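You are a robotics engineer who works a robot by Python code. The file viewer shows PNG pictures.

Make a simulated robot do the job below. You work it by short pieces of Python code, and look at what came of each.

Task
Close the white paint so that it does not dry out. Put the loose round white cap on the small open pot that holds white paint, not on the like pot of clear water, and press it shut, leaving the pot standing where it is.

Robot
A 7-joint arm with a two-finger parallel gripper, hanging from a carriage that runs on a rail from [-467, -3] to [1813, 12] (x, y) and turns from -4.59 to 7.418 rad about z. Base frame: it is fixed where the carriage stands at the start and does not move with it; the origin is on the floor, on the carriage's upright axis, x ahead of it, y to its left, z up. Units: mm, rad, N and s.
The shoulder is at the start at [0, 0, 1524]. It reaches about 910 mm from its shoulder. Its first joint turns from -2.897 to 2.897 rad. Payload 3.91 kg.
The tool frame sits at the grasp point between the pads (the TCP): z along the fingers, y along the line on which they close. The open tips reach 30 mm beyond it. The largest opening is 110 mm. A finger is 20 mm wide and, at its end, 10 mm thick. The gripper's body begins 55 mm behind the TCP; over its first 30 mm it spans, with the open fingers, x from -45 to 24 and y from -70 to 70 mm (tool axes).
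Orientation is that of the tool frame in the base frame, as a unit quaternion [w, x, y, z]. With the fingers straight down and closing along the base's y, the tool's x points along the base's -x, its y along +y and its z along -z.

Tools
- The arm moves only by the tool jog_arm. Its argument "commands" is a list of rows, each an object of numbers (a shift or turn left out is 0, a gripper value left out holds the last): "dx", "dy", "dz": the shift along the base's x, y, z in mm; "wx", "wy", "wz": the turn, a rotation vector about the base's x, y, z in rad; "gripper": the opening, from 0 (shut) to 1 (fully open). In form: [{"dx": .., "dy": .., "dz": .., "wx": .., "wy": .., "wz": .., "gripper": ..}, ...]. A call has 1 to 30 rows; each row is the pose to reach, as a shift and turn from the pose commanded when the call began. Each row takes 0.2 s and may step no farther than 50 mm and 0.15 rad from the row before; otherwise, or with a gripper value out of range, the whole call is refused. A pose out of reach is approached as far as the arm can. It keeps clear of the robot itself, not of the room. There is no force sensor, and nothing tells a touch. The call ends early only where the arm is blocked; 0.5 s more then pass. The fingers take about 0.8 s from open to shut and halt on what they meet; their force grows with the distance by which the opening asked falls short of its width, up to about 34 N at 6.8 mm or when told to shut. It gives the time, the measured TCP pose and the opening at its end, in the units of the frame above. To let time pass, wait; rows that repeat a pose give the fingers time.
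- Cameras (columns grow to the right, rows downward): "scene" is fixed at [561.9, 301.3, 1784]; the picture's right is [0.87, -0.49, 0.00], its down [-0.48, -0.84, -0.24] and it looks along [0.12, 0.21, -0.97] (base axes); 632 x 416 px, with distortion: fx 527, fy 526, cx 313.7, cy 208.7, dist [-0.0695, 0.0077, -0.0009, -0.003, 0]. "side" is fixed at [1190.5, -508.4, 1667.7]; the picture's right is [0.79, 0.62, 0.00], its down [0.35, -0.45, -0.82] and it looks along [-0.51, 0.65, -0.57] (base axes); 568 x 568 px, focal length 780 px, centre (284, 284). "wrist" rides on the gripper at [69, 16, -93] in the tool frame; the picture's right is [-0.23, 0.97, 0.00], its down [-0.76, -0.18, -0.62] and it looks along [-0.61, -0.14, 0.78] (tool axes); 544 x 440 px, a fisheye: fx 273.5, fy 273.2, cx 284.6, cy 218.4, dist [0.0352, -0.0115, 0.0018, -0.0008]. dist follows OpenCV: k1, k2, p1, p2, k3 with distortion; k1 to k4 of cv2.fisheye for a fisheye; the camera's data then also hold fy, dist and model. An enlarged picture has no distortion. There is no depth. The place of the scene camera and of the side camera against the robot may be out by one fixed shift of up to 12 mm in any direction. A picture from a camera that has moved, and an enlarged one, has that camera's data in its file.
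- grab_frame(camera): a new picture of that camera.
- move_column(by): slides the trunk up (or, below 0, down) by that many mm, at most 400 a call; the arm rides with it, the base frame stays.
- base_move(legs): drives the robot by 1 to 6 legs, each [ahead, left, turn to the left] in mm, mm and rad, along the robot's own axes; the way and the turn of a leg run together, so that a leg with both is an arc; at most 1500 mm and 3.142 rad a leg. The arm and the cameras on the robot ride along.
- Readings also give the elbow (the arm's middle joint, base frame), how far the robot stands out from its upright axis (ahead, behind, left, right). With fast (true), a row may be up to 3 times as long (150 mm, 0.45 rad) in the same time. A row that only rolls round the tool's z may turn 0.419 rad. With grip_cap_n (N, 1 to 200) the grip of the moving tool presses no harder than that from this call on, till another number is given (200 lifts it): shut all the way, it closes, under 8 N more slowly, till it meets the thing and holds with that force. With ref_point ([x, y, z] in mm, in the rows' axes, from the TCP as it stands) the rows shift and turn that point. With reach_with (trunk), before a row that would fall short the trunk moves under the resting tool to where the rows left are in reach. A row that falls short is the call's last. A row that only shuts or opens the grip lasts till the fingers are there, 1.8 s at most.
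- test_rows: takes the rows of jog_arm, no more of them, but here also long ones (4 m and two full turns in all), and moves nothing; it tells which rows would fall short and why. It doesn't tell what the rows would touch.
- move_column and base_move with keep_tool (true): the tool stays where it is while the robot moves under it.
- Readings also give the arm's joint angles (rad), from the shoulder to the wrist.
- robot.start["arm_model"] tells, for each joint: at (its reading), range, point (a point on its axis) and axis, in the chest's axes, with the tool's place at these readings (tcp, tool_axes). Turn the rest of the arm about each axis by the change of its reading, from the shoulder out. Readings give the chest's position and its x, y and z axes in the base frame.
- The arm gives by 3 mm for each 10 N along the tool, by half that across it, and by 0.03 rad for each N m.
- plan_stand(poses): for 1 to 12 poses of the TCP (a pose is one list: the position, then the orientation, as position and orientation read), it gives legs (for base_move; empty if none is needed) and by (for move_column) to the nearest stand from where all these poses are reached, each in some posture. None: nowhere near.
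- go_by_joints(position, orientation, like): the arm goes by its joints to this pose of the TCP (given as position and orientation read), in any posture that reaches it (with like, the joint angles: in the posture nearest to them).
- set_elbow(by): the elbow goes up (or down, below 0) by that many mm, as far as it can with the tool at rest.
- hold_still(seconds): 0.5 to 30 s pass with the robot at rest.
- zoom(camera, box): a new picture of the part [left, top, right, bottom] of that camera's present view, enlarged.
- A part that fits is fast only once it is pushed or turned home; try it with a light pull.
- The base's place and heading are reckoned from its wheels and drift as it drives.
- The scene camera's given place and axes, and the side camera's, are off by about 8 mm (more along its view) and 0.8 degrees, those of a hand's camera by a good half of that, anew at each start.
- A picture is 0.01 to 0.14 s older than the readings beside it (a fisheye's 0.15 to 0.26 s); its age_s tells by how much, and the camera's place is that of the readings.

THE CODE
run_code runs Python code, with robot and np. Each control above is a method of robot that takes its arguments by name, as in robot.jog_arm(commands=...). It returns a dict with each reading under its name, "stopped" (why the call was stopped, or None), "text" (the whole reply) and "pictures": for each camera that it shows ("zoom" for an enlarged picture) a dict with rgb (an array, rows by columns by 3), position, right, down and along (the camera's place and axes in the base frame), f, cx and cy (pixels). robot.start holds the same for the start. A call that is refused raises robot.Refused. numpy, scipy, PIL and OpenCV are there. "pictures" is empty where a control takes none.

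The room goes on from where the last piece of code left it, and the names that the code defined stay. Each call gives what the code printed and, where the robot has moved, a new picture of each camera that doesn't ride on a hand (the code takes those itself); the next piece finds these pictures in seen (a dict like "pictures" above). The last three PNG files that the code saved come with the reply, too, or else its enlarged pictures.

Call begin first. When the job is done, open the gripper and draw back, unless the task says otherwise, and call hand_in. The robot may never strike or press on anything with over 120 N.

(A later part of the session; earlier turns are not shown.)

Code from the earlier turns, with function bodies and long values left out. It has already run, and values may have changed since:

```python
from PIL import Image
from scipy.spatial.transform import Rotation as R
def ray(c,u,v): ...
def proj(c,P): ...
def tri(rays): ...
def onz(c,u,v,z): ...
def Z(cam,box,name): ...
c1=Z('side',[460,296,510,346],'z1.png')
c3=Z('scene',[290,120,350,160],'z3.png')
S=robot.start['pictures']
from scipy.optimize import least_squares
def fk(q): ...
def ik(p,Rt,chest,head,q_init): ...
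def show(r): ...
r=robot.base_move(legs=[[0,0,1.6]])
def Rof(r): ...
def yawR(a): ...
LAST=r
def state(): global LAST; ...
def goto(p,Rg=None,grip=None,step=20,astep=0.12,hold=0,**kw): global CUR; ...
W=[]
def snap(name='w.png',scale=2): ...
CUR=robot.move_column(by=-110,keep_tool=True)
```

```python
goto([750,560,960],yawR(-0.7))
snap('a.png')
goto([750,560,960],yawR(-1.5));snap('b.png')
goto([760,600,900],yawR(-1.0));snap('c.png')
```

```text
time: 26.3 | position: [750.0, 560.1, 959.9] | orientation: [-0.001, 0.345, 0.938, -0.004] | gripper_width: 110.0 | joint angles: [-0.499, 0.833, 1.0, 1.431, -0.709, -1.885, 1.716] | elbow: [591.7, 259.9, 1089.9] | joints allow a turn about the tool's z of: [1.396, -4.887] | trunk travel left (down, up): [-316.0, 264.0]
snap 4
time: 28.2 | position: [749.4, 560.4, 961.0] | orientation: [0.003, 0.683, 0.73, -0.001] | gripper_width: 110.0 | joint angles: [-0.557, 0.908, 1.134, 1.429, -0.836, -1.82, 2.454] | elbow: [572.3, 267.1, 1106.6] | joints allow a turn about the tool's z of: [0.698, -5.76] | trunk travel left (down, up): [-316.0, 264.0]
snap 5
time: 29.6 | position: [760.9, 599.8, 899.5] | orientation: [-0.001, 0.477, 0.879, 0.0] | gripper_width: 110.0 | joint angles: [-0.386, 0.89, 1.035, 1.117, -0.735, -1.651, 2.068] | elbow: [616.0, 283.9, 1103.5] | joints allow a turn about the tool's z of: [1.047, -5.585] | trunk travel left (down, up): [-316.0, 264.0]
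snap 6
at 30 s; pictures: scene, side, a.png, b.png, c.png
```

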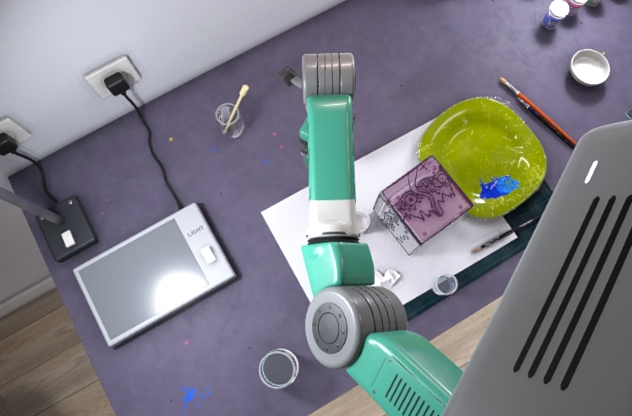

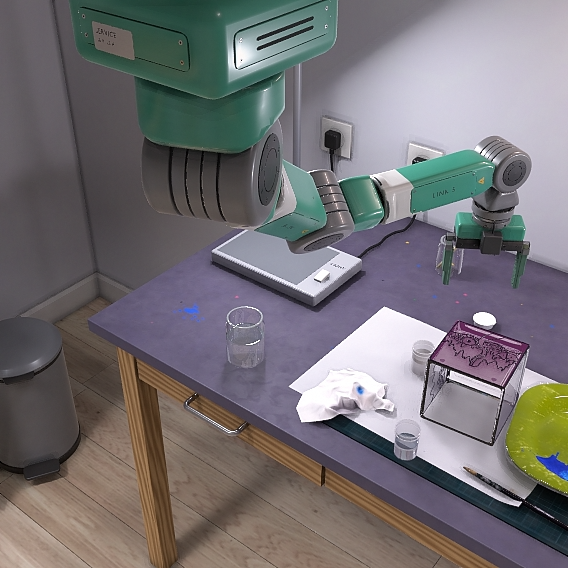

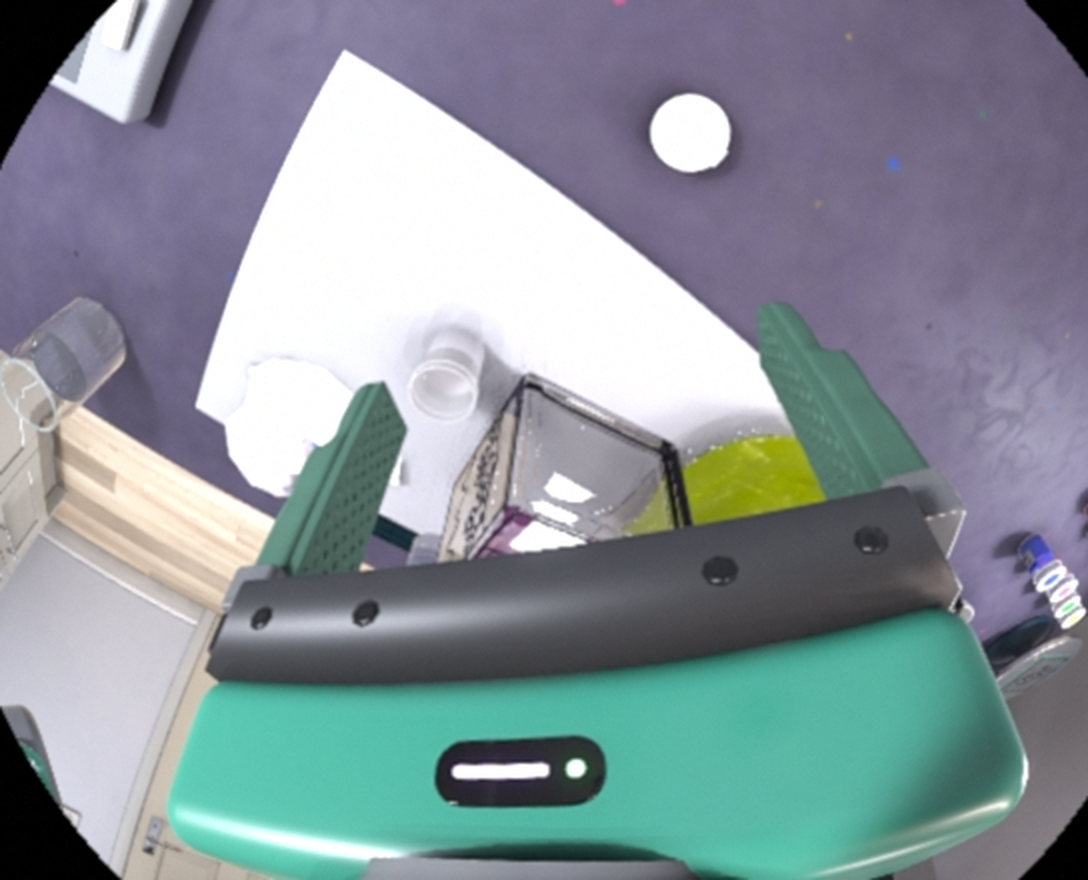

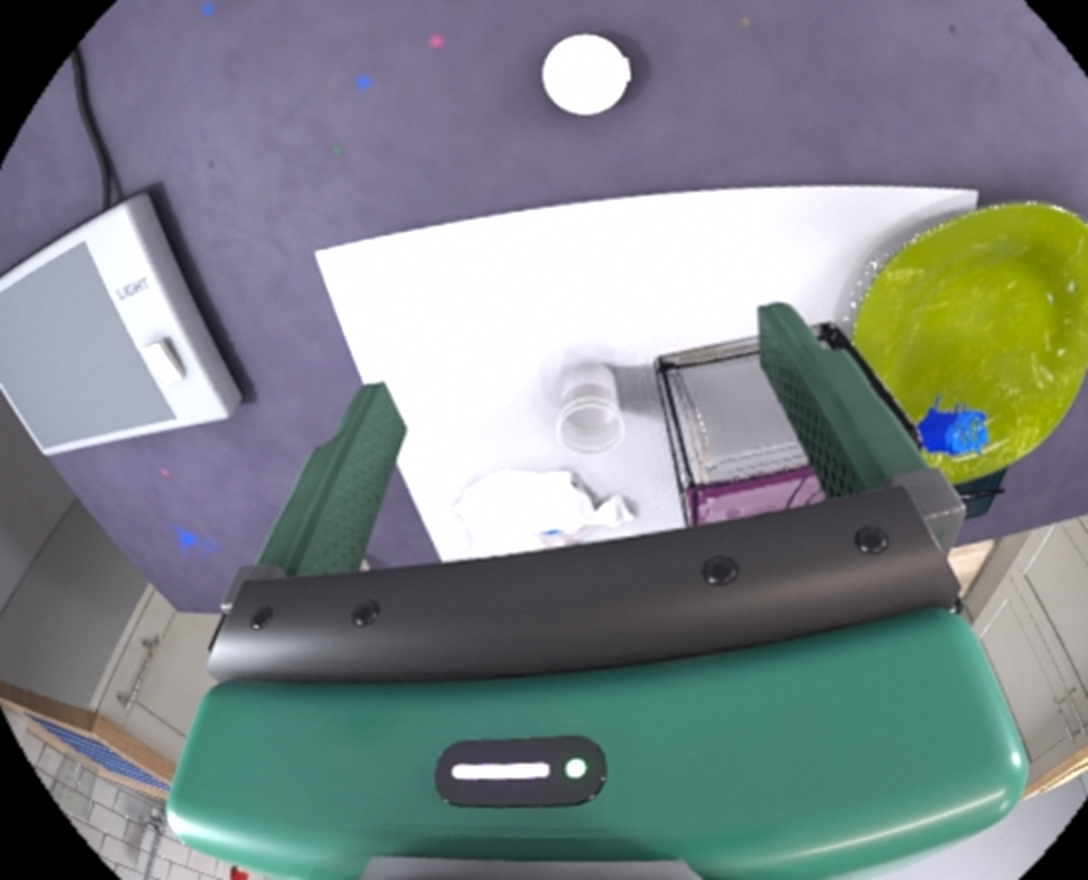

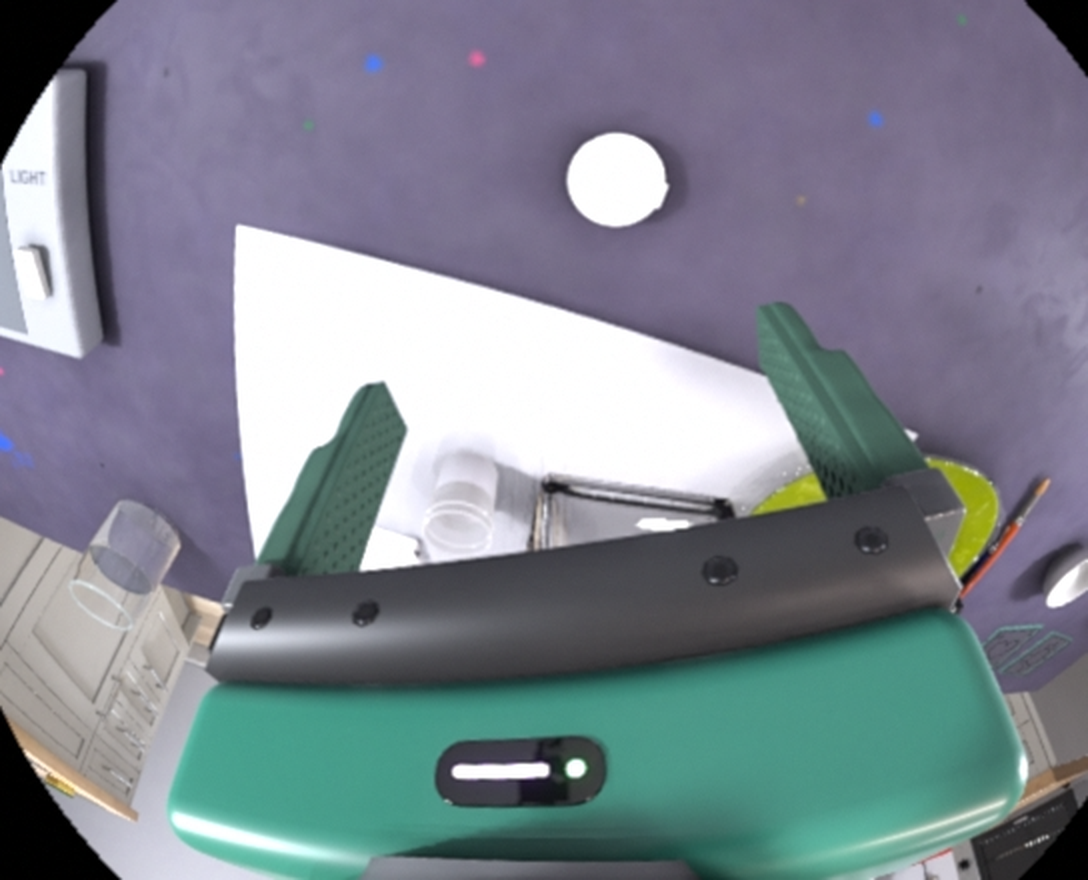

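```python
goto([762,620,880],yawR(1.0))
snap('a.png')
goto([762,620,880],yawR(0));snap('b.png')
goto([720,580,880],yawR(0));snap('c.png')
```

```text
time: 33.5 | position: [762.3, 620.1, 878.7] | orientation: [-0.001, -0.479, 0.878, -0.002] | gripper_width: 110.0 | joint angles: [-0.183, 0.831, 0.658, 0.923, -0.471, -1.635, 0.25] | elbow: [668.6, 285.4, 1092.6] | joints allow a turn about the tool's z of: [2.967, -3.491] | trunk travel left (down, up): [-316.0, 264.0]
snap 7
time: 35.7 | position: [761.6, 619.1, 880.9] | orientation: [-0.001, 0.002, 1.0, 0.003] | gripper_width: 110.0 | joint angles: [-0.262, 0.876, 0.855, 0.946, -0.614, -1.599, 1.182] | elbow: [650.0, 292.2, 1105.0] | joints allow a turn about the tool's z of: [1.92, -4.538] | trunk travel left (down, up): [-316.0, 264.0]
snap 8
time: 36.7 | position: [719.6, 581.0, 881.0] | orientation: [0.001, -0.002, 1.0, 0.001] | gripper_width: 110.0 | joint angles: [-0.445, 0.749, 0.887, 1.204, -0.564, -1.707, 1.196] | elbow: [611.2, 252.3, 1073.9] | joints allow a turn about the tool's z of: [1.92, -4.538] | trunk travel left (down, up): [-316.0, 264.0]
snap 9
at 37 s; pictures: scene, side, a.png, b.png, c.png
```

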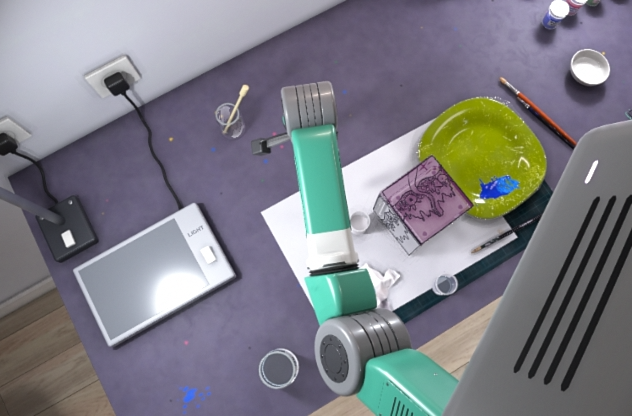

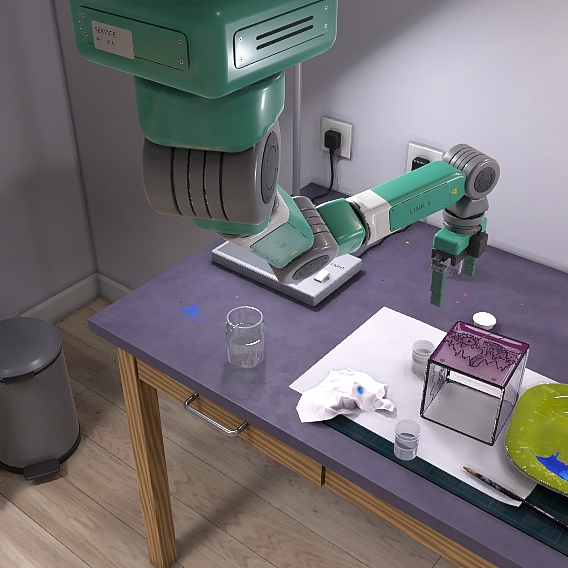

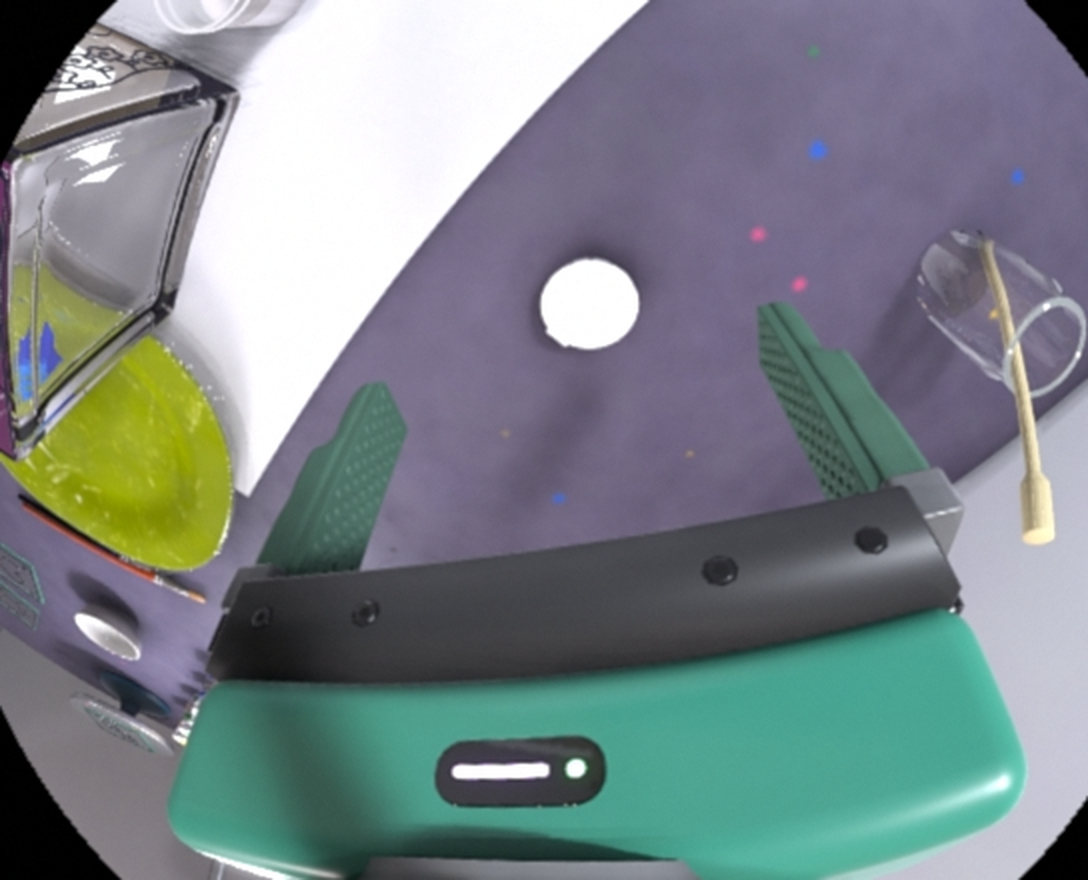

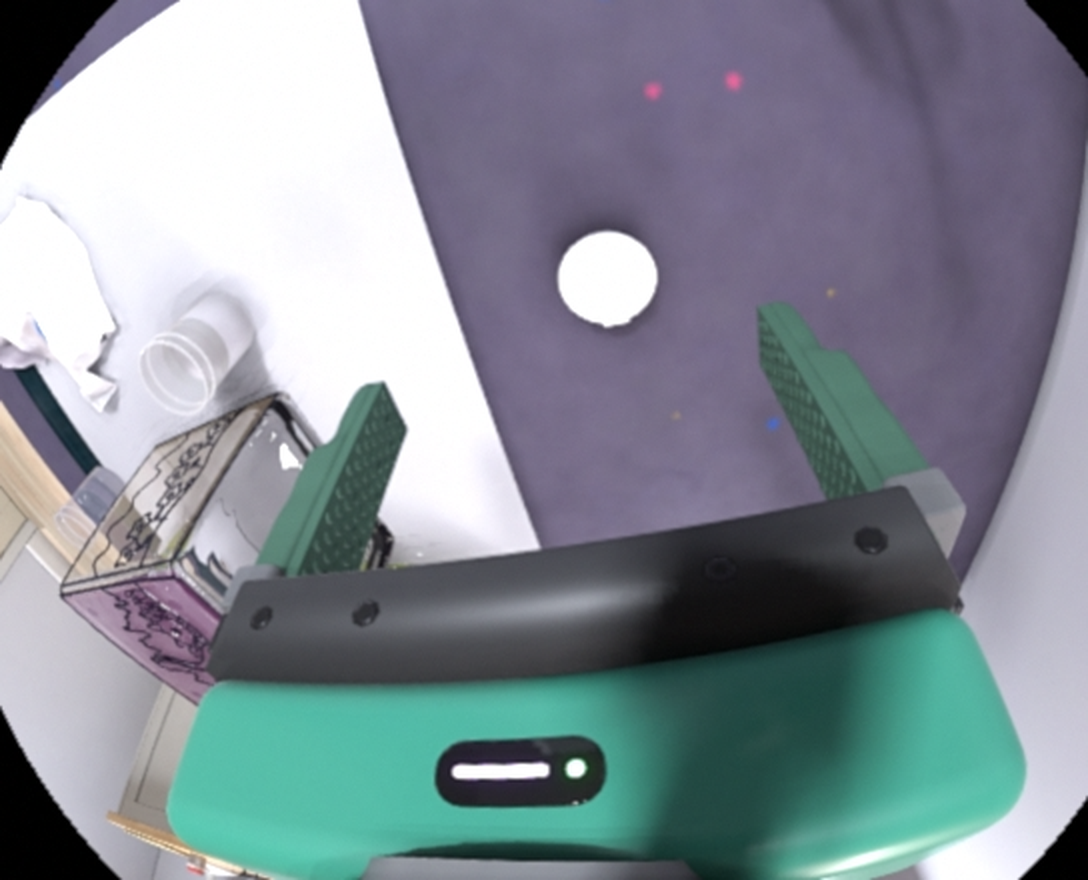

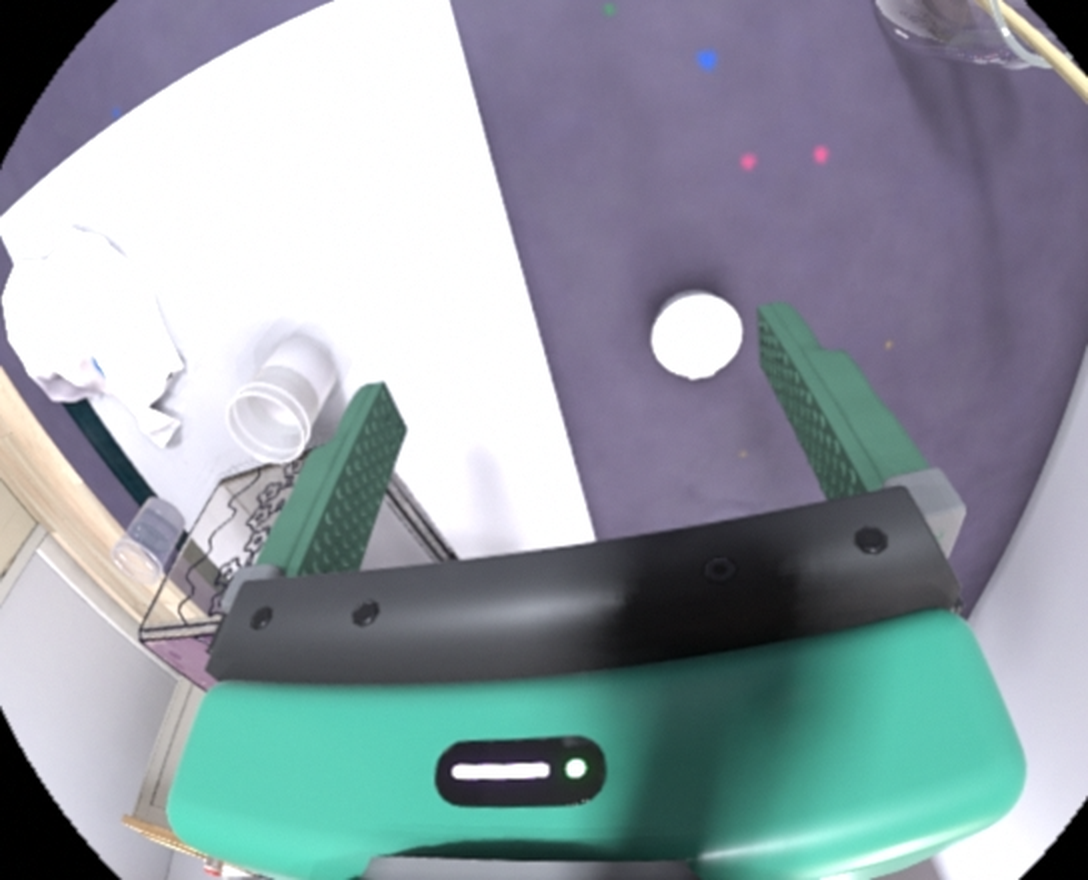

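```python
obs={0:dict(p1=(756,56),p2=(807,52),o2=(871,200),o1=(764,290),b2=(832,300)),
1:dict(p1=(742,71),p2=(800,67),o2=(870,230),b2=(826,341)),
2:dict(p1=(775,250),p2=(807,284),b1=(814,187),g1=(808,117),b3=(967,189),o1=(594,408),o2=(733,416),b2=(633,459)),
3:dict(p1=(657,375),p2=(653,415),b1=(724,360),o1=(417,367),o2=(512,460)),
4:dict(o2=(849,37),b2=(894,164),o1=(818,204)),
5:dict(p1=(436,41),b1=(364,83),b3=(208,9),g1=(337,150),o1=(745,22)),
6:dict(p1=(477,59),b1=(374,64),g1=(309,125),b2=(876,119),o1=(801,200)),
7:dict(p1=(758,234),p2=(799,284),b1=(817,150),g1=(814,50),b3=(1018,176),o1=(505,433),o2=(690,454),b2=(559,498)),
8:dict(p1=(653,91),p2=(734,81),o2=(831,293),o1=(676,415),b2=(773,424)),
9:dict(p1=(748,161),p2=(821,155),b1=(707,60),g1=(609,9),o2=(889,345),o1=(743,454))}
def cent(img,u,v,h=6):
    u0,v0=int(round(u)),int(round(v))
    x0,y0=max(0,u0-h),max(0,v0-h)
    p=img[y0:v0+h+1,x0:u0+h+1].astype(float)
    bg=np.median(p.reshape(-1,3),0);d=np.linalg.norm(p-bg,axis=2)
    yy,xx=np.mgrid[y0:y0+p.shape[0],x0:x0+p.shape[1]]
    d*=((xx-u)**2+(yy-v)**2<25)
    d=np.clip(d-0.35*d.max(),0,None)
    return np.array([(d*xx).sum()/d.sum(),(d*yy).sum()/d.sum()])
O=[]
for i,o in obs.items():
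    for n,(u,v) in o.items():
        g=np.array([u/2-.25,v/2-.25]);c=cent(W[i]['rgb'],*g)
        O.append((i,n,c if np.linalg.norm(c-g)<1.5 else g))
for i,(u,v) in {3:(834,236),4:(345,50),5:(316,252),6:(237,225)}.items(): O.append((i,'pc',np.array([u/2-.25,v/2-.25])))
for c in W:
    Rc=np.stack([c['right'],c['down'],c['along']],1)
    print((c['R'].inv().apply(c['position']-c['tcp'])).round(1),(c['R'].inv()*R.from_matrix(Rc)).as_rotvec().round(4))
def corr(c,x,e=np.zeros(6)):
    Rc=np.stack([c['right'],c['down'],c['along']],1)
    Rt=c['R'];Re=R.from_rotvec(e[3:])
    pos=c['tcp']+e[:3]+Re.apply(c['position']-c['tcp']+Rt.apply(x[:3]))
    Rn=Re.as_matrix()@Rc@R.from_rotvec(x[3:6]).as_matrix()
    d=dict(c);d.update(position=pos,right=Rn[:,0],down=Rn[:,1],along=Rn[:,2]);return d
def BA(O,nW):
    names=sorted({n for _,n,_ in O})
    P0=np.array([tri([ray(W[i],*uv) for i,m,uv in O if m==n])[0] for n in names])
    def f(x):
        P=x[6:6+3*len(names)].reshape(-1,3);E=x[6+3*len(names):].reshape(-1,6)
        C=[corr(W[i],x[:6],E[i]) for i in range(nW)]
        r=[(proj(C[i],P[names.index(n)])[0]-uv)/0.3 for i,n,uv in O]
        zs=P[[k for k,n in enumerate(names) if n[0] in 'pbog' and n!='pc'],2]
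        return np.r_[np.concatenate(r),x[:3]/4,x[3:6]/0.008,(E[:,:3]/0.5).ravel(),(E[:,3:]/0.002).ravel(),(zs-zs.mean())/0.3]
    s=least_squares(f,np.r_[np.zeros(6),P0.ravel(),np.zeros(6*nW)],x_scale='jac')
    cov=np.linalg.inv(s.jac.T@s.jac)
    print('cam',s.x[:6].round(4),'sd',np.sqrt(np.diag(cov))[:6].round(4),'rms px',0.3*np.sqrt(np.mean(s.fun[:2*len(O)]**2)))
    P=s.x[6:6+3*len(names)].reshape(-1,3);E=s.x[6+3*len(names):].reshape(-1,6)
    for n,p in zip(names,P):print(n,p.round(1))
    print(E.round(4))
    return s.x[:6],dict(zip(names,P)),E
np.set_printoptions(suppress=True,linewidth=150)
X,LM,E=BA(O,len(W))
```

```text
[ 68.6  16.9 -93.5] [-0.4782 -0.6023  1.7232]
[ 68.7  15.4 -95. ] [-0.4767 -0.6014  1.7234]
[ 69.8  16.  -93.2] [-0.4791 -0.6038  1.724 ]
[ 71.1  15.9 -94.2] [-0.4798 -0.6033  1.7219]
[ 67.5  15.5 -95. ] [-0.4774 -0.602   1.7218]
[ 69.4  15.8 -94.3] [-0.4814 -0.6024  1.7238]
[ 68.1  16.8 -93.4] [-0.4799 -0.6035  1.7232]
[ 69.9  15.1 -94.2] [-0.4793 -0.6033  1.7225]
[ 69.2  16.8 -93.6] [-0.4787 -0.6     1.7231]
[ 68.9  15.5 -93.8] [-0.4797 -0.6026  1.7226]
cam [11.1337  1.6515  3.7945  0.0068  0.0035 -0.0098] sd [0.6745 0.7013 3.9739 0.0019 0.0036 0.0043] rms px 0.39191500967581105
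b1 [648.3 655.3 735.1]
b2 [872.8 713.4 735.1]
b3 [562.5 733.5 735. ]
g1 [622.4 620.8 735. ]
o1 [856.6 659.2 735.4]
o2 [797.  742.9 735.5]
p1 [693.6 668.  735.2]
p2 [693.4 701.9 735. ]
pc [588.6 562.3 736. ]
[[-0.5375 -0.5631 -0.0715 -0.0025  0.0011  0.0042]
 [-0.4039 -0.0728 -0.0505 -0.0002  0.0006  0.0036]
 [ 0.1025 -0.4612  1.2538  0.0018  0.0003 -0.0016]
 [ 1.252  -0.3968 -0.2358 -0.0015 -0.0018 -0.0084]
 [-0.3598  0.2132 -0.663  -0.0006  0.0014  0.0112]
 [-0.0074 -0.8795 -0.1396 -0.0028  0.0015  0.0127]
 [-0.7375 -1.0915  1.4278 -0.0017  0.0015 -0.0237]
 [-0.2421 -0.1219 -0.6596 -0.0017  0.004  -0.0151]
 [-1.5135  0.4171 -0.2484  0.0001  0.0016  0.0137]
 [ 2.4473  2.9566 -0.6132  0.0052 -0.0048  0.0041]]
at 37 s; pictures: none, as the robot has not moved
```

```python
W=[]
def snap(name='w.png',scale=2):
    global CUR
    CUR=robot.hold_still(seconds=0.8)
    c=robot.grab_frame(camera='wrist')['pictures']['wrist']
    c['tcp']=np.array(CUR['position']);c['R']=Rof(CUR)
    W.append(c)
    if name: Image.fromarray(c['rgb']).resize((544*scale,440*scale),Image.LANCZOS).save(name)
    print('snap',len(W)-1,CUR['position'],CUR['orientation'],(c['R'].inv().apply(c['position']-c['tcp'])).round(1));return c
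def show(r):
    if r.get('stopped'): print('STOPPED',r['text'])
    else: print(r['time'],r['position'],r['orientation'],'w',r['gripper_width'],'elbow',r['elbow'],'j',r['joint angles'])
snap(None)
for p,a in [([762,630,870],0),([762,620,870],0.9),([762,620,870],1.7),([762,600,880],-1.0),([750,560,960],-1.5),([750,560,960],-0.6),([770,560,960],0.4),([760,560,960],1.3),([700,600,950],0.6),([800,600,950],0)]:
    goto(p,yawR(a));snap(None)
```

```text
snap 0 [720.1, 581.2, 880.9] [0.001, -0.003, 1.0, -0.001] [ 68.8  15.5 -93.2]
39.0 [761.1, 630.0, 869.0] [0.003, 0.002, 1.0, 0.001] w 110.0 elbow [663.8, 299.4, 1114.9] j [-0.211, 0.909, 0.831, 0.819, -0.627, -1.536, 1.222]
snap 1 [760.9, 629.7, 868.7] [0.003, 0.002, 1.0, 0.001] [ 67.2  16.8 -94.4]
41.8 [762.1, 618.3, 869.6] [0.001, -0.438, 0.899, -0.002] w 110.0 elbow [665.5, 289.8, 1096.9] j [-0.202, 0.84, 0.719, 0.909, -0.515, -1.604, 0.328]
snap 2 [762.4, 618.4, 869.8] [0.001, -0.437, 0.9, -0.002] [ 68.6  15.7 -95.1]
44.5 [763.1, 621.6, 871.3] [0.003, 0.753, -0.658, 0.001] w 110.0 elbow [678.7, 287.0, 1092.2] j [-0.134, 0.819, 0.562, 0.888, -0.4, -1.625, -0.421]
snap 3 [763.2, 621.5, 871.2] [0.004, 0.751, -0.66, 0.001] [ 70.3  15.2 -93.6]
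50.4 [761.6, 598.4, 879.2] [-0.001, 0.481, 0.877, -0.003] w 110.0 elbow [621.1, 284.7, 1100.8] j [-0.38, 0.887, 1.065, 1.075, -0.742, -1.604, 2.082]
snap 4 [762.1, 598.4, 878.9] [-0.001, 0.48, 0.877, -0.003] [ 69.1  17.2 -94.9]
52.8 [749.7, 561.1, 961.8] [0.002, 0.681, 0.732, 0.001] w 110.0 elbow [572.6, 270.6, 1109.1] j [-0.555, 0.909, 1.134, 1.426, -0.834, -1.813, 2.449]
snap 5 [751.3, 562.0, 961.3] [0.001, 0.681, 0.732, 0.001] [ 69.2  16.7 -93.6]
55.7 [749.6, 558.4, 959.0] [0.002, 0.294, 0.956, 0.001] w 110.0 elbow [593.0, 259.3, 1084.2] j [-0.504, 0.819, 0.988, 1.438, -0.7, -1.881, 1.62]
snap 6 [749.5, 558.2, 958.8] [0.002, 0.295, 0.956, 0.0] [ 71.8  16.  -96.2]
58.7 [769.1, 560.5, 959.9] [-0.001, -0.199, 0.98, 0.003] w 110.0 elbow [632.8, 257.5, 1067.8] j [-0.353, 0.738, 0.773, 1.424, -0.524, -1.946, 0.689]
snap 7 [769.1, 560.6, 960.0] [-0.002, -0.199, 0.98, 0.003] [ 68.6  18.1 -95.4]
61.5 [759.9, 560.5, 961.1] [0.0, -0.605, 0.796, -0.002] w 110.0 elbow [650.6, 248.8, 1058.6] j [-0.271, 0.684, 0.595, 1.426, -0.403, -1.991, -0.108]
snap 8 [759.7, 560.6, 961.1] [0.0, -0.604, 0.797, -0.002] [ 70.2  15.5 -93.6]
63.8 [701.5, 599.6, 949.5] [-0.002, -0.295, 0.955, -0.001] w 110.0 elbow [615.1, 270.8, 1093.3] j [-0.386, 0.81, 0.712, 1.225, -0.515, -1.861, 0.668]
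snap 9 [701.8, 599.3, 949.5] [-0.001, -0.296, 0.955, -0.001] [ 69.4  16.1 -93.5]
66.3 [798.6, 599.9, 949.3] [0.0, 0.001, 1.0, -0.002] w 110.0 elbow [652.3, 292.9, 1108.0] j [-0.25, 0.871, 0.813, 1.168, -0.609, -1.808, 1.07]
snap 10 [798.3, 599.8, 949.2] [0.0, 0.0, 1.0, -0.002] [ 68.5  16.1 -93.5]
at 67 s; pictures: scene, side
```

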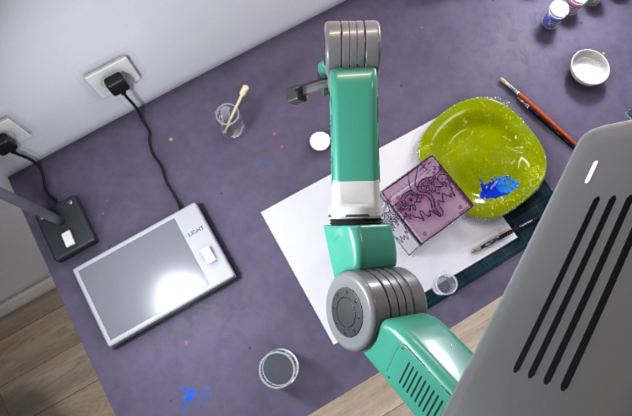

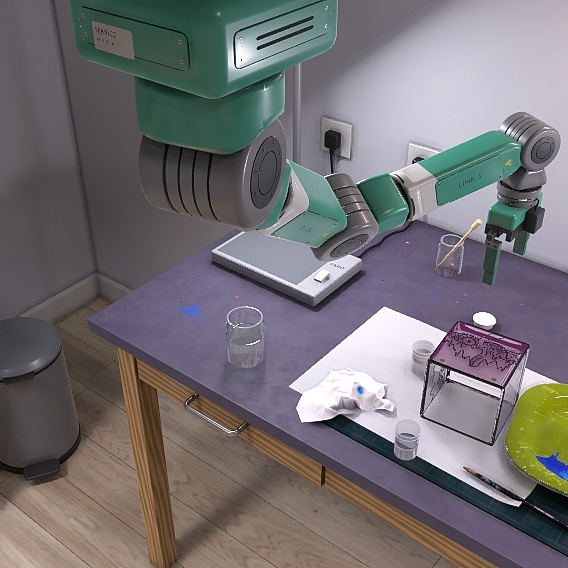

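```python
from scipy import ndimage as ndi
# landmark guesses: rays of the earlier fit scaled to z=779 via scene camera
sc=S['scene']
G={'p1':onz(sc,282,147,779),'p2':onz(sc,274,134,779),'b1':onz(sc,265,162,779)}
print(G)
def blobs(c):
    im=c['rgb'].astype(float)
    bg=np.stack([ndi.median_filter(im[...,k],15) for k in range(3)],-1)
    d=im-bg
    d=d-d.mean(2,keepdims=True)
    s=ndi.gaussian_filter(np.linalg.norm(d,axis=2),0.8)
    tab=(bg[...,2]>bg[...,1]+8)&(bg[...,0]>bg[...,1]+2)&(bg.mean(2)>60)&(bg.mean(2)<190)&(np.abs(bg[...,0]-bg[...,1])<30)
    pk=(s==ndi.maximum_filter(s,9))&(s>9)&ndi.binary_erosion(tab,iterations=5)
    out=[]
    for v,u in zip(*np.nonzero(pk)):
        out.append((cent(c['rgb'],u,v),d[v,u]))
    return out
BL=[blobs(c) for c in W]
pts=[]
for i,b in enumerate(BL):
    for uv,col in b: pts.append((i,uv,onz(W[i],*uv,779),col))
used=set();O=[];k=0
for a,(i,uv,p,col) in enumerate(pts):
    if a in used: continue
    grp=[b for b,(j,_,q,cl) in enumerate(pts) if b not in used and np.linalg.norm(p-q)<13 and col@cl>0.6*np.linalg.norm(col)*np.linalg.norm(cl)]
    if len(grp)>=3 and len({pts[b][0] for b in grp})==len(grp):
        used|=set(grp);k+=1
        print(k,len(grp),np.mean([pts[b][2] for b in grp],0).round(1),np.std([pts[b][2] for b in grp],0).round(1),col.round())
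        O+=[(pts[b][0],'p%02d'%k,pts[b][1]) for b in grp]
X,LM,E=BA(O,len(W))
```

```text
{'p1': array([693.38423624, 665.03714445, 779.        ]), 'p2': array([692.70225521, 697.90891816, 779.        ]), 'b1': array([648.21665589, 653.6043789 , 779.        ])}
1 7 [643.1 619.7 779. ] [3.5 3.  0. ] [-20.  34. -15.]
2 6 [704.8 688.9 779. ] [3.2 2.6 0. ] [ 67. -43. -24.]
3 9 [704.7 659.2 779. ] [2.7 2.8 0. ] [ 62. -41. -21.]
4 7 [793.2 722.  779. ] [2.6 2.7 0. ] [ 14.   7. -22.]
5 9 [843.3 649.  779. ] [3.2 3.  0. ] [  7.   4. -12.]
6 7 [860. 696. 779.] [3.3 2.  0. ] [-39.  -9.  48.]
7 4 [591.9 717.3 779. ] [3.9 2.7 0. ] [-58. -12.  69.]
8 3 [492.  678.6 779. ] [5.2 2.3 0. ] [  4.   7. -10.]
9 5 [880.  757.1 779. ] [3.9 1.8 0. ] [-11.  18.  -7.]
10 3 [664.3 650.  779. ] [2.9 1.4 0. ] [-60. -13.  72.]
11 3 [493.6 721.8 779. ] [4.1 3.5 0. ] [  3.   9. -11.]
12 3 [534.6 776.8 779. ] [6.7 2.2 0. ] [ 36.  20. -55.]
13 3 [504.6 819.4 779. ] [6.2 4.  0. ] [  2.   8. -10.]
cam [11.3377  3.2451  0.1079 -0.0032 -0.0032 -0.001 ] sd [0.5344 0.5262 3.9856 0.0015 0.003  0.0038] rms px 0.3931548311885001
p01 [628.1 623.6 748.3]
p02 [698.1 700.5 748.2]
p03 [697.7 667.8 748.2]
p04 [799.7 739.3 748.2]
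p05 [856.5 656.7 748.1]
p06 [873.5 709.1 748.2]
p07 [572.2 733.4 748.3]
p08 [457.1 691.4 748.1]
p09 [894.2 779.3 748.2]
p10 [653.7 656.6 748.2]
p11 [459.4 739.4 748.4]
p12 [506.8 799.6 748. ]
p13 [473.2 847.7 748.2]
[[-0.0569  0.5295  0.5788  0.0017 -0.0008 -0.0011]
 [-0.2656 -0.5865 -0.0869 -0.001   0.0004  0.0008]
 [ 0.2514  0.0659 -0.302  -0.0001  0.0001  0.0007]
 [-0.3962 -0.3782 -0.3398 -0.0004 -0.0003 -0.003 ]
 [-0.2837  0.3981  0.0731  0.0015  0.0002 -0.0002]
 [ 0.0668 -0.0329  0.1566  0.0007  0.0005  0.0025]
 [ 0.4259 -0.0276  0.0083 -0.0003 -0.0014 -0.0012]
 [ 0.0834 -0.8078 -0.3517 -0.0034 -0.0006  0.0008]
 [ 0.1234  0.3961  0.1716  0.0015  0.0012 -0.0002]
 [ 0.0832  0.2214 -0.0094 -0.0001 -0.0012  0.0004]
 [-0.0317  0.222   0.1015  0.001  -0.0001  0.0004]]
at 67 s; pictures: none, as the robot has not moved
```

```python
for p,rv,a in [([760,580,940],[0,0.45,0],0),([760,580,940],[0,-0.4,0],0),([760,600,940],[0.4,0,0],0),([760,590,950],[0.4,0,0],1.3),([760,520,970],[-0.25,0,0],0)]:
    goto(p,R.from_rotvec(rv)*yawR(a));snap(None)
goto([762,600,900],yawR(0));snap('w.png')
zf=robot.zoom(camera='wrist',box=[150,130,430,290])['pictures']['zoom'];Image.fromarray(zf['rgb']).save('z1.png')
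zf['tcp']=np.array(CUR['position']);zf['R']=Rof(CUR)
print({a:b for a,b in zf.items() if a!='rgb'})
```

```text
68.4 [760.5, 580.0, 941.0] [-0.221, 0.001, 0.975, 0.001] w 110.0 elbow [654.4, 293.0, 1108.0] j [-0.265, 0.902, 1.047, 1.185, -0.382, -1.963, 0.997]
snap 11 [760.5, 580.0, 941.0] [-0.221, 0.001, 0.975, 0.0] [ 70.   15.5 -94.6]
71.3 [760.2, 579.7, 940.9] [0.199, -0.002, 0.98, 0.001] w 110.0 elbow [613.6, 245.6, 1063.7] j [-0.436, 0.717, 0.688, 1.293, -0.843, -1.735, 1.23]
snap 12 [759.8, 579.8, 940.9] [0.199, 0.0, 0.98, 0.002] [ 70.4  16.6 -93.8]
73.6 [760.2, 599.0, 940.8] [0.0, 0.001, 0.98, 0.198] w 110.0 elbow [618.3, 215.8, 1036.8] j [-0.489, 0.62, 0.895, 1.56, -0.319, -1.576, 1.114]
snap 13 [760.0, 599.3, 940.7] [0.0, 0.001, 0.98, 0.198] [ 69.5  16.3 -93.2]
77.1 [759.6, 592.2, 948.7] [0.121, -0.595, 0.778, 0.159] w 110.0 elbow [654.3, 203.7, 1018.1] j [-0.307, 0.511, 0.59, 1.609, -0.169, -1.646, -0.052]
snap 14 [759.8, 592.2, 948.7] [0.121, -0.595, 0.779, 0.16] [ 68.6  16.3 -93.3]
80.8 [760.8, 518.6, 970.3] [-0.003, 0.001, 0.992, -0.126] w 110.0 elbow [586.7, 280.4, 1112.8] j [-0.503, 0.922, 1.107, 1.381, -0.981, -2.014, 0.899]
snap 15 [760.8, 518.8, 970.3] [-0.002, 0.0, 0.992, -0.125] [ 68.2  17.5 -93.1]
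83.3 [760.5, 601.6, 900.0] [-0.001, 0.001, 1.0, -0.002] w 110.0 elbow [601.4, 295.1, 1129.8] j [-0.436, 0.993, 1.244, 1.101, -0.916, -1.569, 1.009]
snap 16 [760.3, 601.1, 899.9] [-0.002, 0.001, 1.0, -0.001] [ 69.4  15.9 -93.4]
{'position': array([691.3, 617.3, 993.5]), 'right': array([ 0.2289,  0.9734, -0.0013]), 'down': array([ 0.7634, -0.1788,  0.6208]), 'along': array([ 0.6041, -0.1431, -0.784 ]), 'f': 471.2, 'cx': 259.4, 'cy': 289.1, 'age_s': 0.229, 'tcp': array([760.3, 601.1, 899.9]), 'R': Rotation.from_matrix(array([[-0.99999   ,  0.00199599, -0.00400198],
                            [ 0.00200399,  0.999996  , -0.00199599],
                            [ 0.00399798, -0.00200399, -0.99999   ]]))}
at 84 s; pictures: scene, side, w.png, z1.png
```

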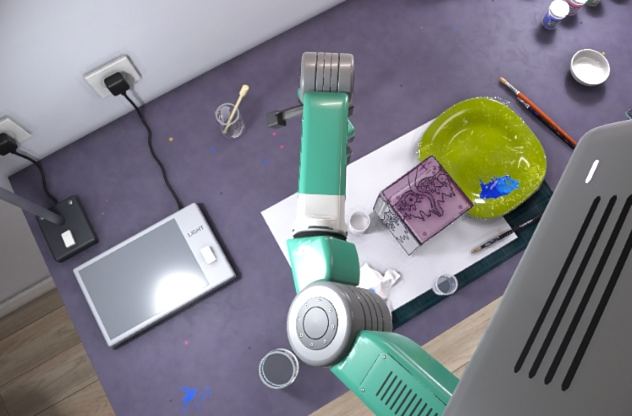

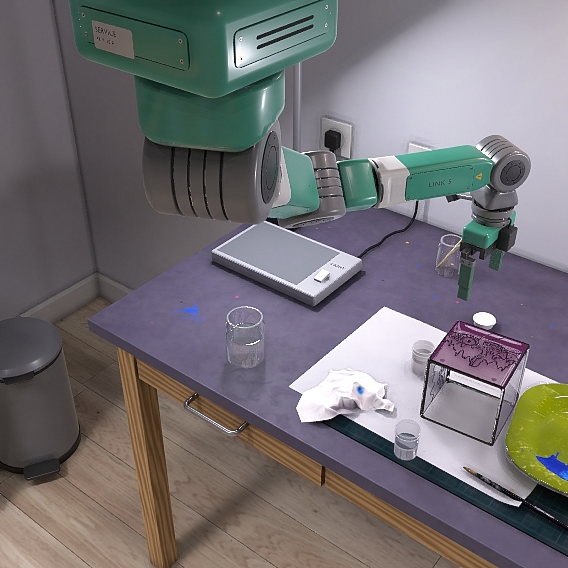

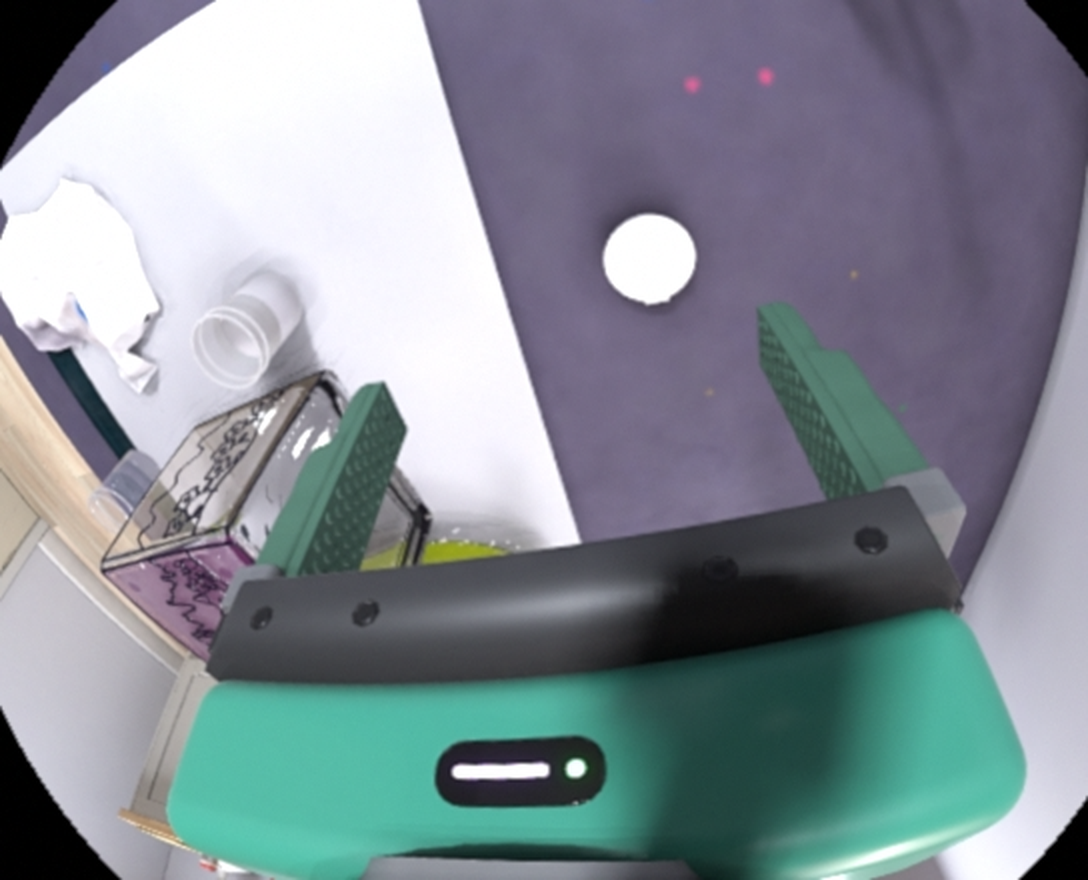

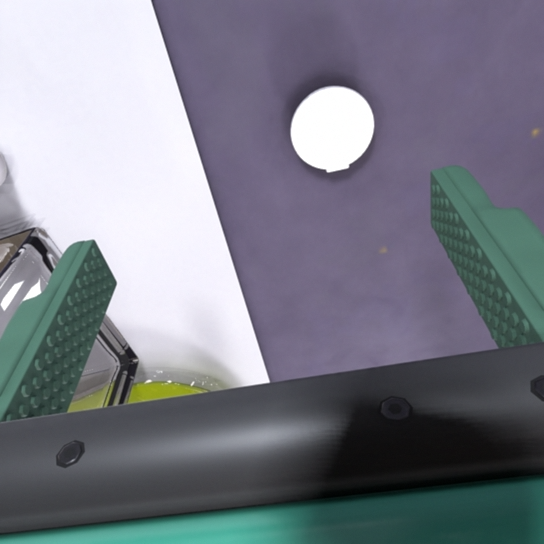

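```python
def assoc(i,X,LM,tol=9):
    out=[];c=corr(W[i],X)
    b=blobs(W[i])
    for n,p in LM.items():
        uv=proj(c,p)[0]
        ds=[np.linalg.norm(uv-q) for q,_ in b]
        if ds and min(ds)<tol: out.append((i,n,b[int(np.argmin(ds))][0]))
    return out
O2=list(O)
X0=X.copy();X0[2]-=12;LM0={n:p+[0,0,12] for n,p in LM.items()}
for i in range(11,len(W)):
    a=assoc(i,X0,LM0);print(i,len(a));O2+=a
X,LM,E=BA(O2,len(W))
for xx in (np.zeros(6),X):
    c=corr(zf,xx)
    print(proj(c,[zf['tcp']+zf['R'].apply(p) for p in [[10,-55,30],[-10,-55,30],[10,55,30],[-10,55,30]]]).round(1).tolist())
print('seen: (94,240),(117,283),(431,173),(431,224)')
```

```text
11 6
12 4
13 7
14 13
15 6
16 4
cam [ 11.3671   2.8932 -12.7403  -0.003    0.0002  -0.005 ] sd [0.476  0.4122 0.8288 0.0013 0.0019 0.002 ] rms px 0.3589938690573978
p01 [628.1 623.  761.6]
p02 [697.5 700.1 761.4]
p03 [697.3 667.5 761.5]
p04 [798.7 739.4 761.4]
p05 [855.9 657.2 761.4]
p06 [872.6 709.6 761.5]
p07 [571.7 732.5 761.5]
p08 [456.9 689.4 761.1]
p09 [892.8 779.8 761.4]
p10 [653.3 656.1 761.5]
p11 [459.6 738.4 762. ]
p12 [505.8 798.1 761.2]
p13 [472.2 846.  761.5]
[[ 0.0488  0.3945  0.6119  0.0013 -0.001  -0.0013]
 [-0.3794 -0.6201 -0.0732 -0.001   0.0005  0.0007]
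 [ 0.2344  0.1218 -0.2528  0.0001  0.0003  0.0006]
 [-0.5731 -0.2642 -0.3402  0.0001 -0.0002 -0.0031]
 [-0.4948  0.3621  0.0871  0.0012  0.0007 -0.0002]
 [-0.0185  0.0057  0.1046  0.0006  0.0005  0.0019]
 [ 0.4755 -0.0873  0.0054 -0.0006 -0.0014 -0.0013]
 [ 0.1523 -0.7595 -0.38   -0.0032 -0.0007  0.0007]
 [ 0.2249  0.5487  0.075   0.0019  0.0008 -0.0006]
 [ 0.1714  0.0363  0.0277 -0.0005 -0.0012  0.0003]
 [-0.1091  0.2691  0.0821  0.001   0.0002  0.0007]
 [ 0.0668  0.537  -0.2945  0.0009 -0.0006 -0.0005]
 [ 0.1268  0.2285  0.0299  0.0008 -0.0003 -0.0002]
 [ 0.2425  0.1008 -0.0589  0.0002 -0.0006  0.0002]
 [ 0.0573 -0.735   0.1421 -0.0023 -0.0007  0.0014]
 [-0.2084 -0.1542  0.1409 -0.0002  0.0004 -0.0002]
 [-0.0173  0.0158  0.0929  0.0003 -0.0001  0.0003]]
[[75.1, 226.2], [103.4, 277.5], [450.0, 145.7], [448.7, 209.7]]
[[94.4, 234.3], [118.3, 279.9], [427.0, 166.2], [427.4, 221.6]]
seen: (94,240),(117,283),(431,173),(431,224)
at 84 s; pictures: none, as the robot has not moved
```

```python
X[2]+=1.8
CW=[corr(W[i],X,E[i]) for i in range(len(W))]
def cap_edge(c,P,rad=20.5):
    g=c['rgb'].astype(float).min(2)
    pts=[]
    for a in np.linspace(0,2*np.pi,60,endpoint=False):
        if abs((a+np.pi)%(2*np.pi)-np.pi)<0.5: continue
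        rs=np.linspace(rad-6,rad+6,49)
        uv=proj(c,np.array(P)+np.outer(rs,[np.cos(a),np.sin(a),0]))
        if uv.min()<2 or uv[:,0].max()>g.shape[1]-3 or uv[:,1].max()>g.shape[0]-3: continue
        v=ndi.map_coordinates(g,[uv[:,1],uv[:,0]],order=1)
        if v[0]<200 or v[-1]>150: continue
        th=(v[0]+v[-8:].mean())/2;k=np.argmax(v<th);t=(v[k-1]-th)/(v[k-1]-v[k])
        pts.append(uv[k-1]*(1-t)+uv[k]*t)
    return np.array(pts)
P=np.array([768,638,771.])
for it in range(2):
    ED=[(c,cap_edge(c,P)) for c in CW];ED=[(c,[ray(c,*p) for p in e]) for c,e in ED if len(e)>35]
    OO=np.array([o for c,e in ED for o,d in e]);DD=np.array([d for c,e in ED for o,d in e])
    def f(x):
        q=OO+DD*((x[2]-OO[:,2])/DD[:,2])[:,None];return np.hypot(q[:,0]-x[0],q[:,1]-x[1])-x[3]
    s=least_squares(f,[*P,20],loss='soft_l1',f_scale=0.3);P=s.x[:3];print(len(ED),s.x.round(2),s.fun.std())
CAP=s.x.copy()
# correct the side camera by a shift so that the cap fits
for nm,c,pts in [('side',c1,[(149,250),(250,185),(404,270),(300,335),(200,310),(340,204)]),('scene',c3,[(212,215),(314,121),(314,313),(418,220),(243,147),(243,285)])]:
    q=np.array([onz(c,*p,789) for p in pts])
    s2=least_squares(lambda x:np.hypot(q[:,0]-x[0],q[:,1]-x[1])-x[2],[765,636,20]);print(nm,s2.x.round(1),s2.fun.round(2))
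print('tab',onz(c3,392,144,789),onz(c3,422,190,789))
for n,p in [('pot rim',(741.4,447.8,830.1))]: print(n)
im=np.array(Image.fromarray(c1['rgb']).crop((120,160,440,410)).resize((1280,1000),Image.LANCZOS));Image.fromarray(im).save('z1.png')
```

```text
17 [769.07 634.97 772.58  20.87] 0.3597191006353848
17 [769.07 635.   772.57  20.88] 0.36940207175416373
side [765.7 636.8  20.5] [ 0.03 -0.06  0.07 -0.1   0.05  0.  ]
scene [765.  635.5  20.1] [ 0.04 -0.14 -0.03  0.08  0.11 -0.05]
tab [785.66630996 641.23783457 789.        ] [785.99642482 630.00316435 789.        ]
pot rim
at 84 s; pictures: z1.png
```

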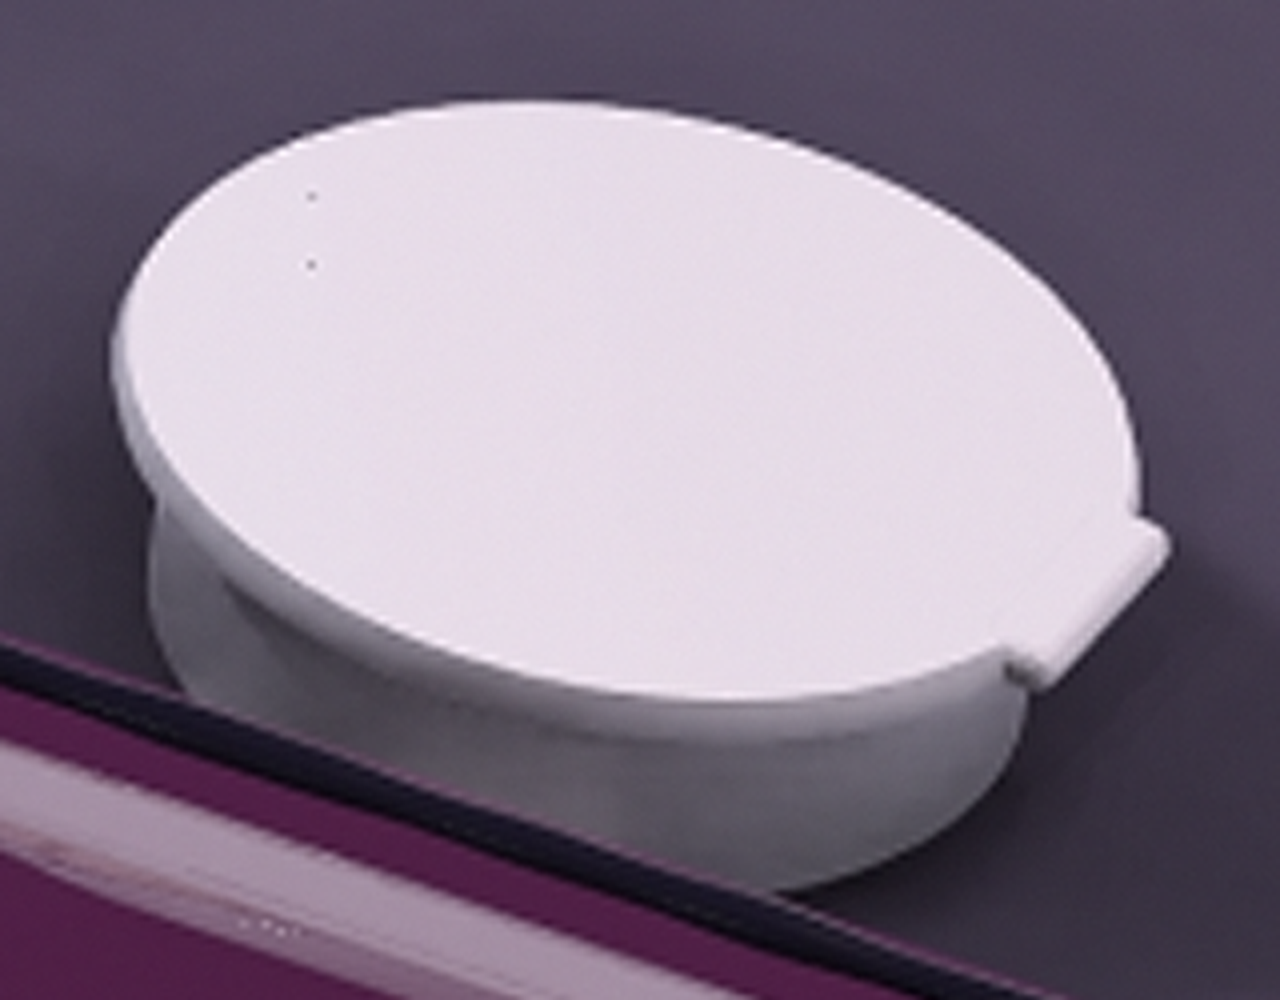

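```python
ZP=[]
def wz(P,half,name):
    c=corr(W[-1],X);u,v=proj(c,P)[0]
    box=[int(u-half*544/440),int(v-half),int(u+half*544/440),int(v+half)]
    box=[max(0,box[0]),max(0,box[1]),min(544,box[2]),min(440,box[3])]
    z=robot.zoom(camera='wrist',box=box)['pictures']['zoom'];z['tcp']=W[-1]['tcp'];z['R']=W[-1]['R'];z['wi']=len(W)-1
    if name: Image.fromarray(z['rgb']).resize((z['rgb'].shape[1]*2,z['rgb'].shape[0]*2),Image.LANCZOS).save(name)
    return z
POT=np.array([745,447,812.])
goto([750,560,935],yawR(0))
goto([745,450,935],yawR(0.9));snap(None);ZP.append(wz(POT,40,'a.png'))
goto([745,450,935],yawR(-0.9));snap(None);ZP.append(wz(POT,40,'b.png'))
goto([740,450,935],yawR(0));
goto([740,448,885],yawR(0));snap(None);ZP.append(wz(POT,50,'c.png'))
for z in ZP: print({a:b for a,b in z.items() if a not in('rgb','R')},z['rgb'].shape)
```

```text
85.0 [748.4, 558.6, 934.0] [0.002, 0.001, 1.0, 0.0] w 110.0 elbow [559.2, 270.5, 1119.1] j [-0.602, 0.956, 1.286, 1.403, -0.915, -1.698, 0.911]
87.1 [747.6, 451.5, 936.1] [0.003, -0.438, 0.899, 0.001] w 110.0 elbow [516.3, 201.2, 1075.7] j [-0.892, 0.829, 1.475, 1.854, -0.862, -1.824, -0.161]
snap 17 [747.8, 451.3, 936.1] [0.003, -0.437, 0.9, 0.0] [ 69.5  17.1 -93.5]
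91.7 [744.6, 448.6, 935.5] [-0.004, 0.437, 0.899, 0.002] w 110.0 elbow [472.9, 239.3, 1170.4] j [-0.883, 1.173, 1.745, 1.862, -1.131, -1.529, 1.456]
snap 18 [744.5, 448.6, 935.6] [-0.004, 0.436, 0.9, 0.002] [ 70.6  17.  -92.8]
94.6 [740.4, 451.7, 935.6] [0.001, 0.0, 1.0, 0.002] w 110.0 elbow [479.6, 220.3, 1130.9] j [-0.909, 1.037, 1.646, 1.855, -1.037, -1.648, 0.632]
95.8 [739.7, 445.7, 882.0] [0.001, -0.001, 1.0, -0.002] w 110.0 elbow [488.9, 210.7, 1113.4] j [-0.923, 0.984, 1.728, 1.785, -0.969, -1.562, 0.661]
snap 19 [739.7, 445.9, 881.9] [0.001, -0.001, 1.0, -0.002] [ 69.4  16.7 -95.6]
{'position': array([ 690.9,  407. , 1029.2]), 'right': array([-0.6257,  0.7801, -0.002 ]), 'down': array([0.6058, 0.4875, 0.6287]), 'along': array([ 0.4914,  0.3921, -0.7776]), 'f': 1373.4, 'cx': 289.3, 'cy': 791.3, 'age_s': 0.217, 'tcp': array([747.8, 451.3, 936.1]), 'wi': 17} (544, 544, 3)
{'position': array([ 714.6,  513.9, 1029. ]), 'right': array([0.9051, 0.4252, 0.0002]), 'down': array([ 0.3349, -0.7129,  0.6162]), 'along': array([ 0.2622, -0.5576, -0.7876]), 'f': 1391.3, 'cx': 278.2, 'cy': 733.5, 'age_s': 0.223, 'tcp': array([744.5, 448.6, 935.6]), 'wi': 18} (544, 544, 3)
{'position': array([670.1, 462.8, 977.3]), 'right': array([ 0.226 ,  0.9742, -0.0013]), 'down': array([ 0.7606, -0.1757,  0.6249]), 'along': array([ 0.6086, -0.1422, -0.7807]), 'f': 1132.8, 'cx': 263.2, 'cy': 533.8, 'age_s': 0.211, 'tcp': array([739.7, 445.9, 881.9]), 'wi': 19} (544, 544, 3)
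at 97 s; pictures: scene, side, a.png, b.png, c.png
```

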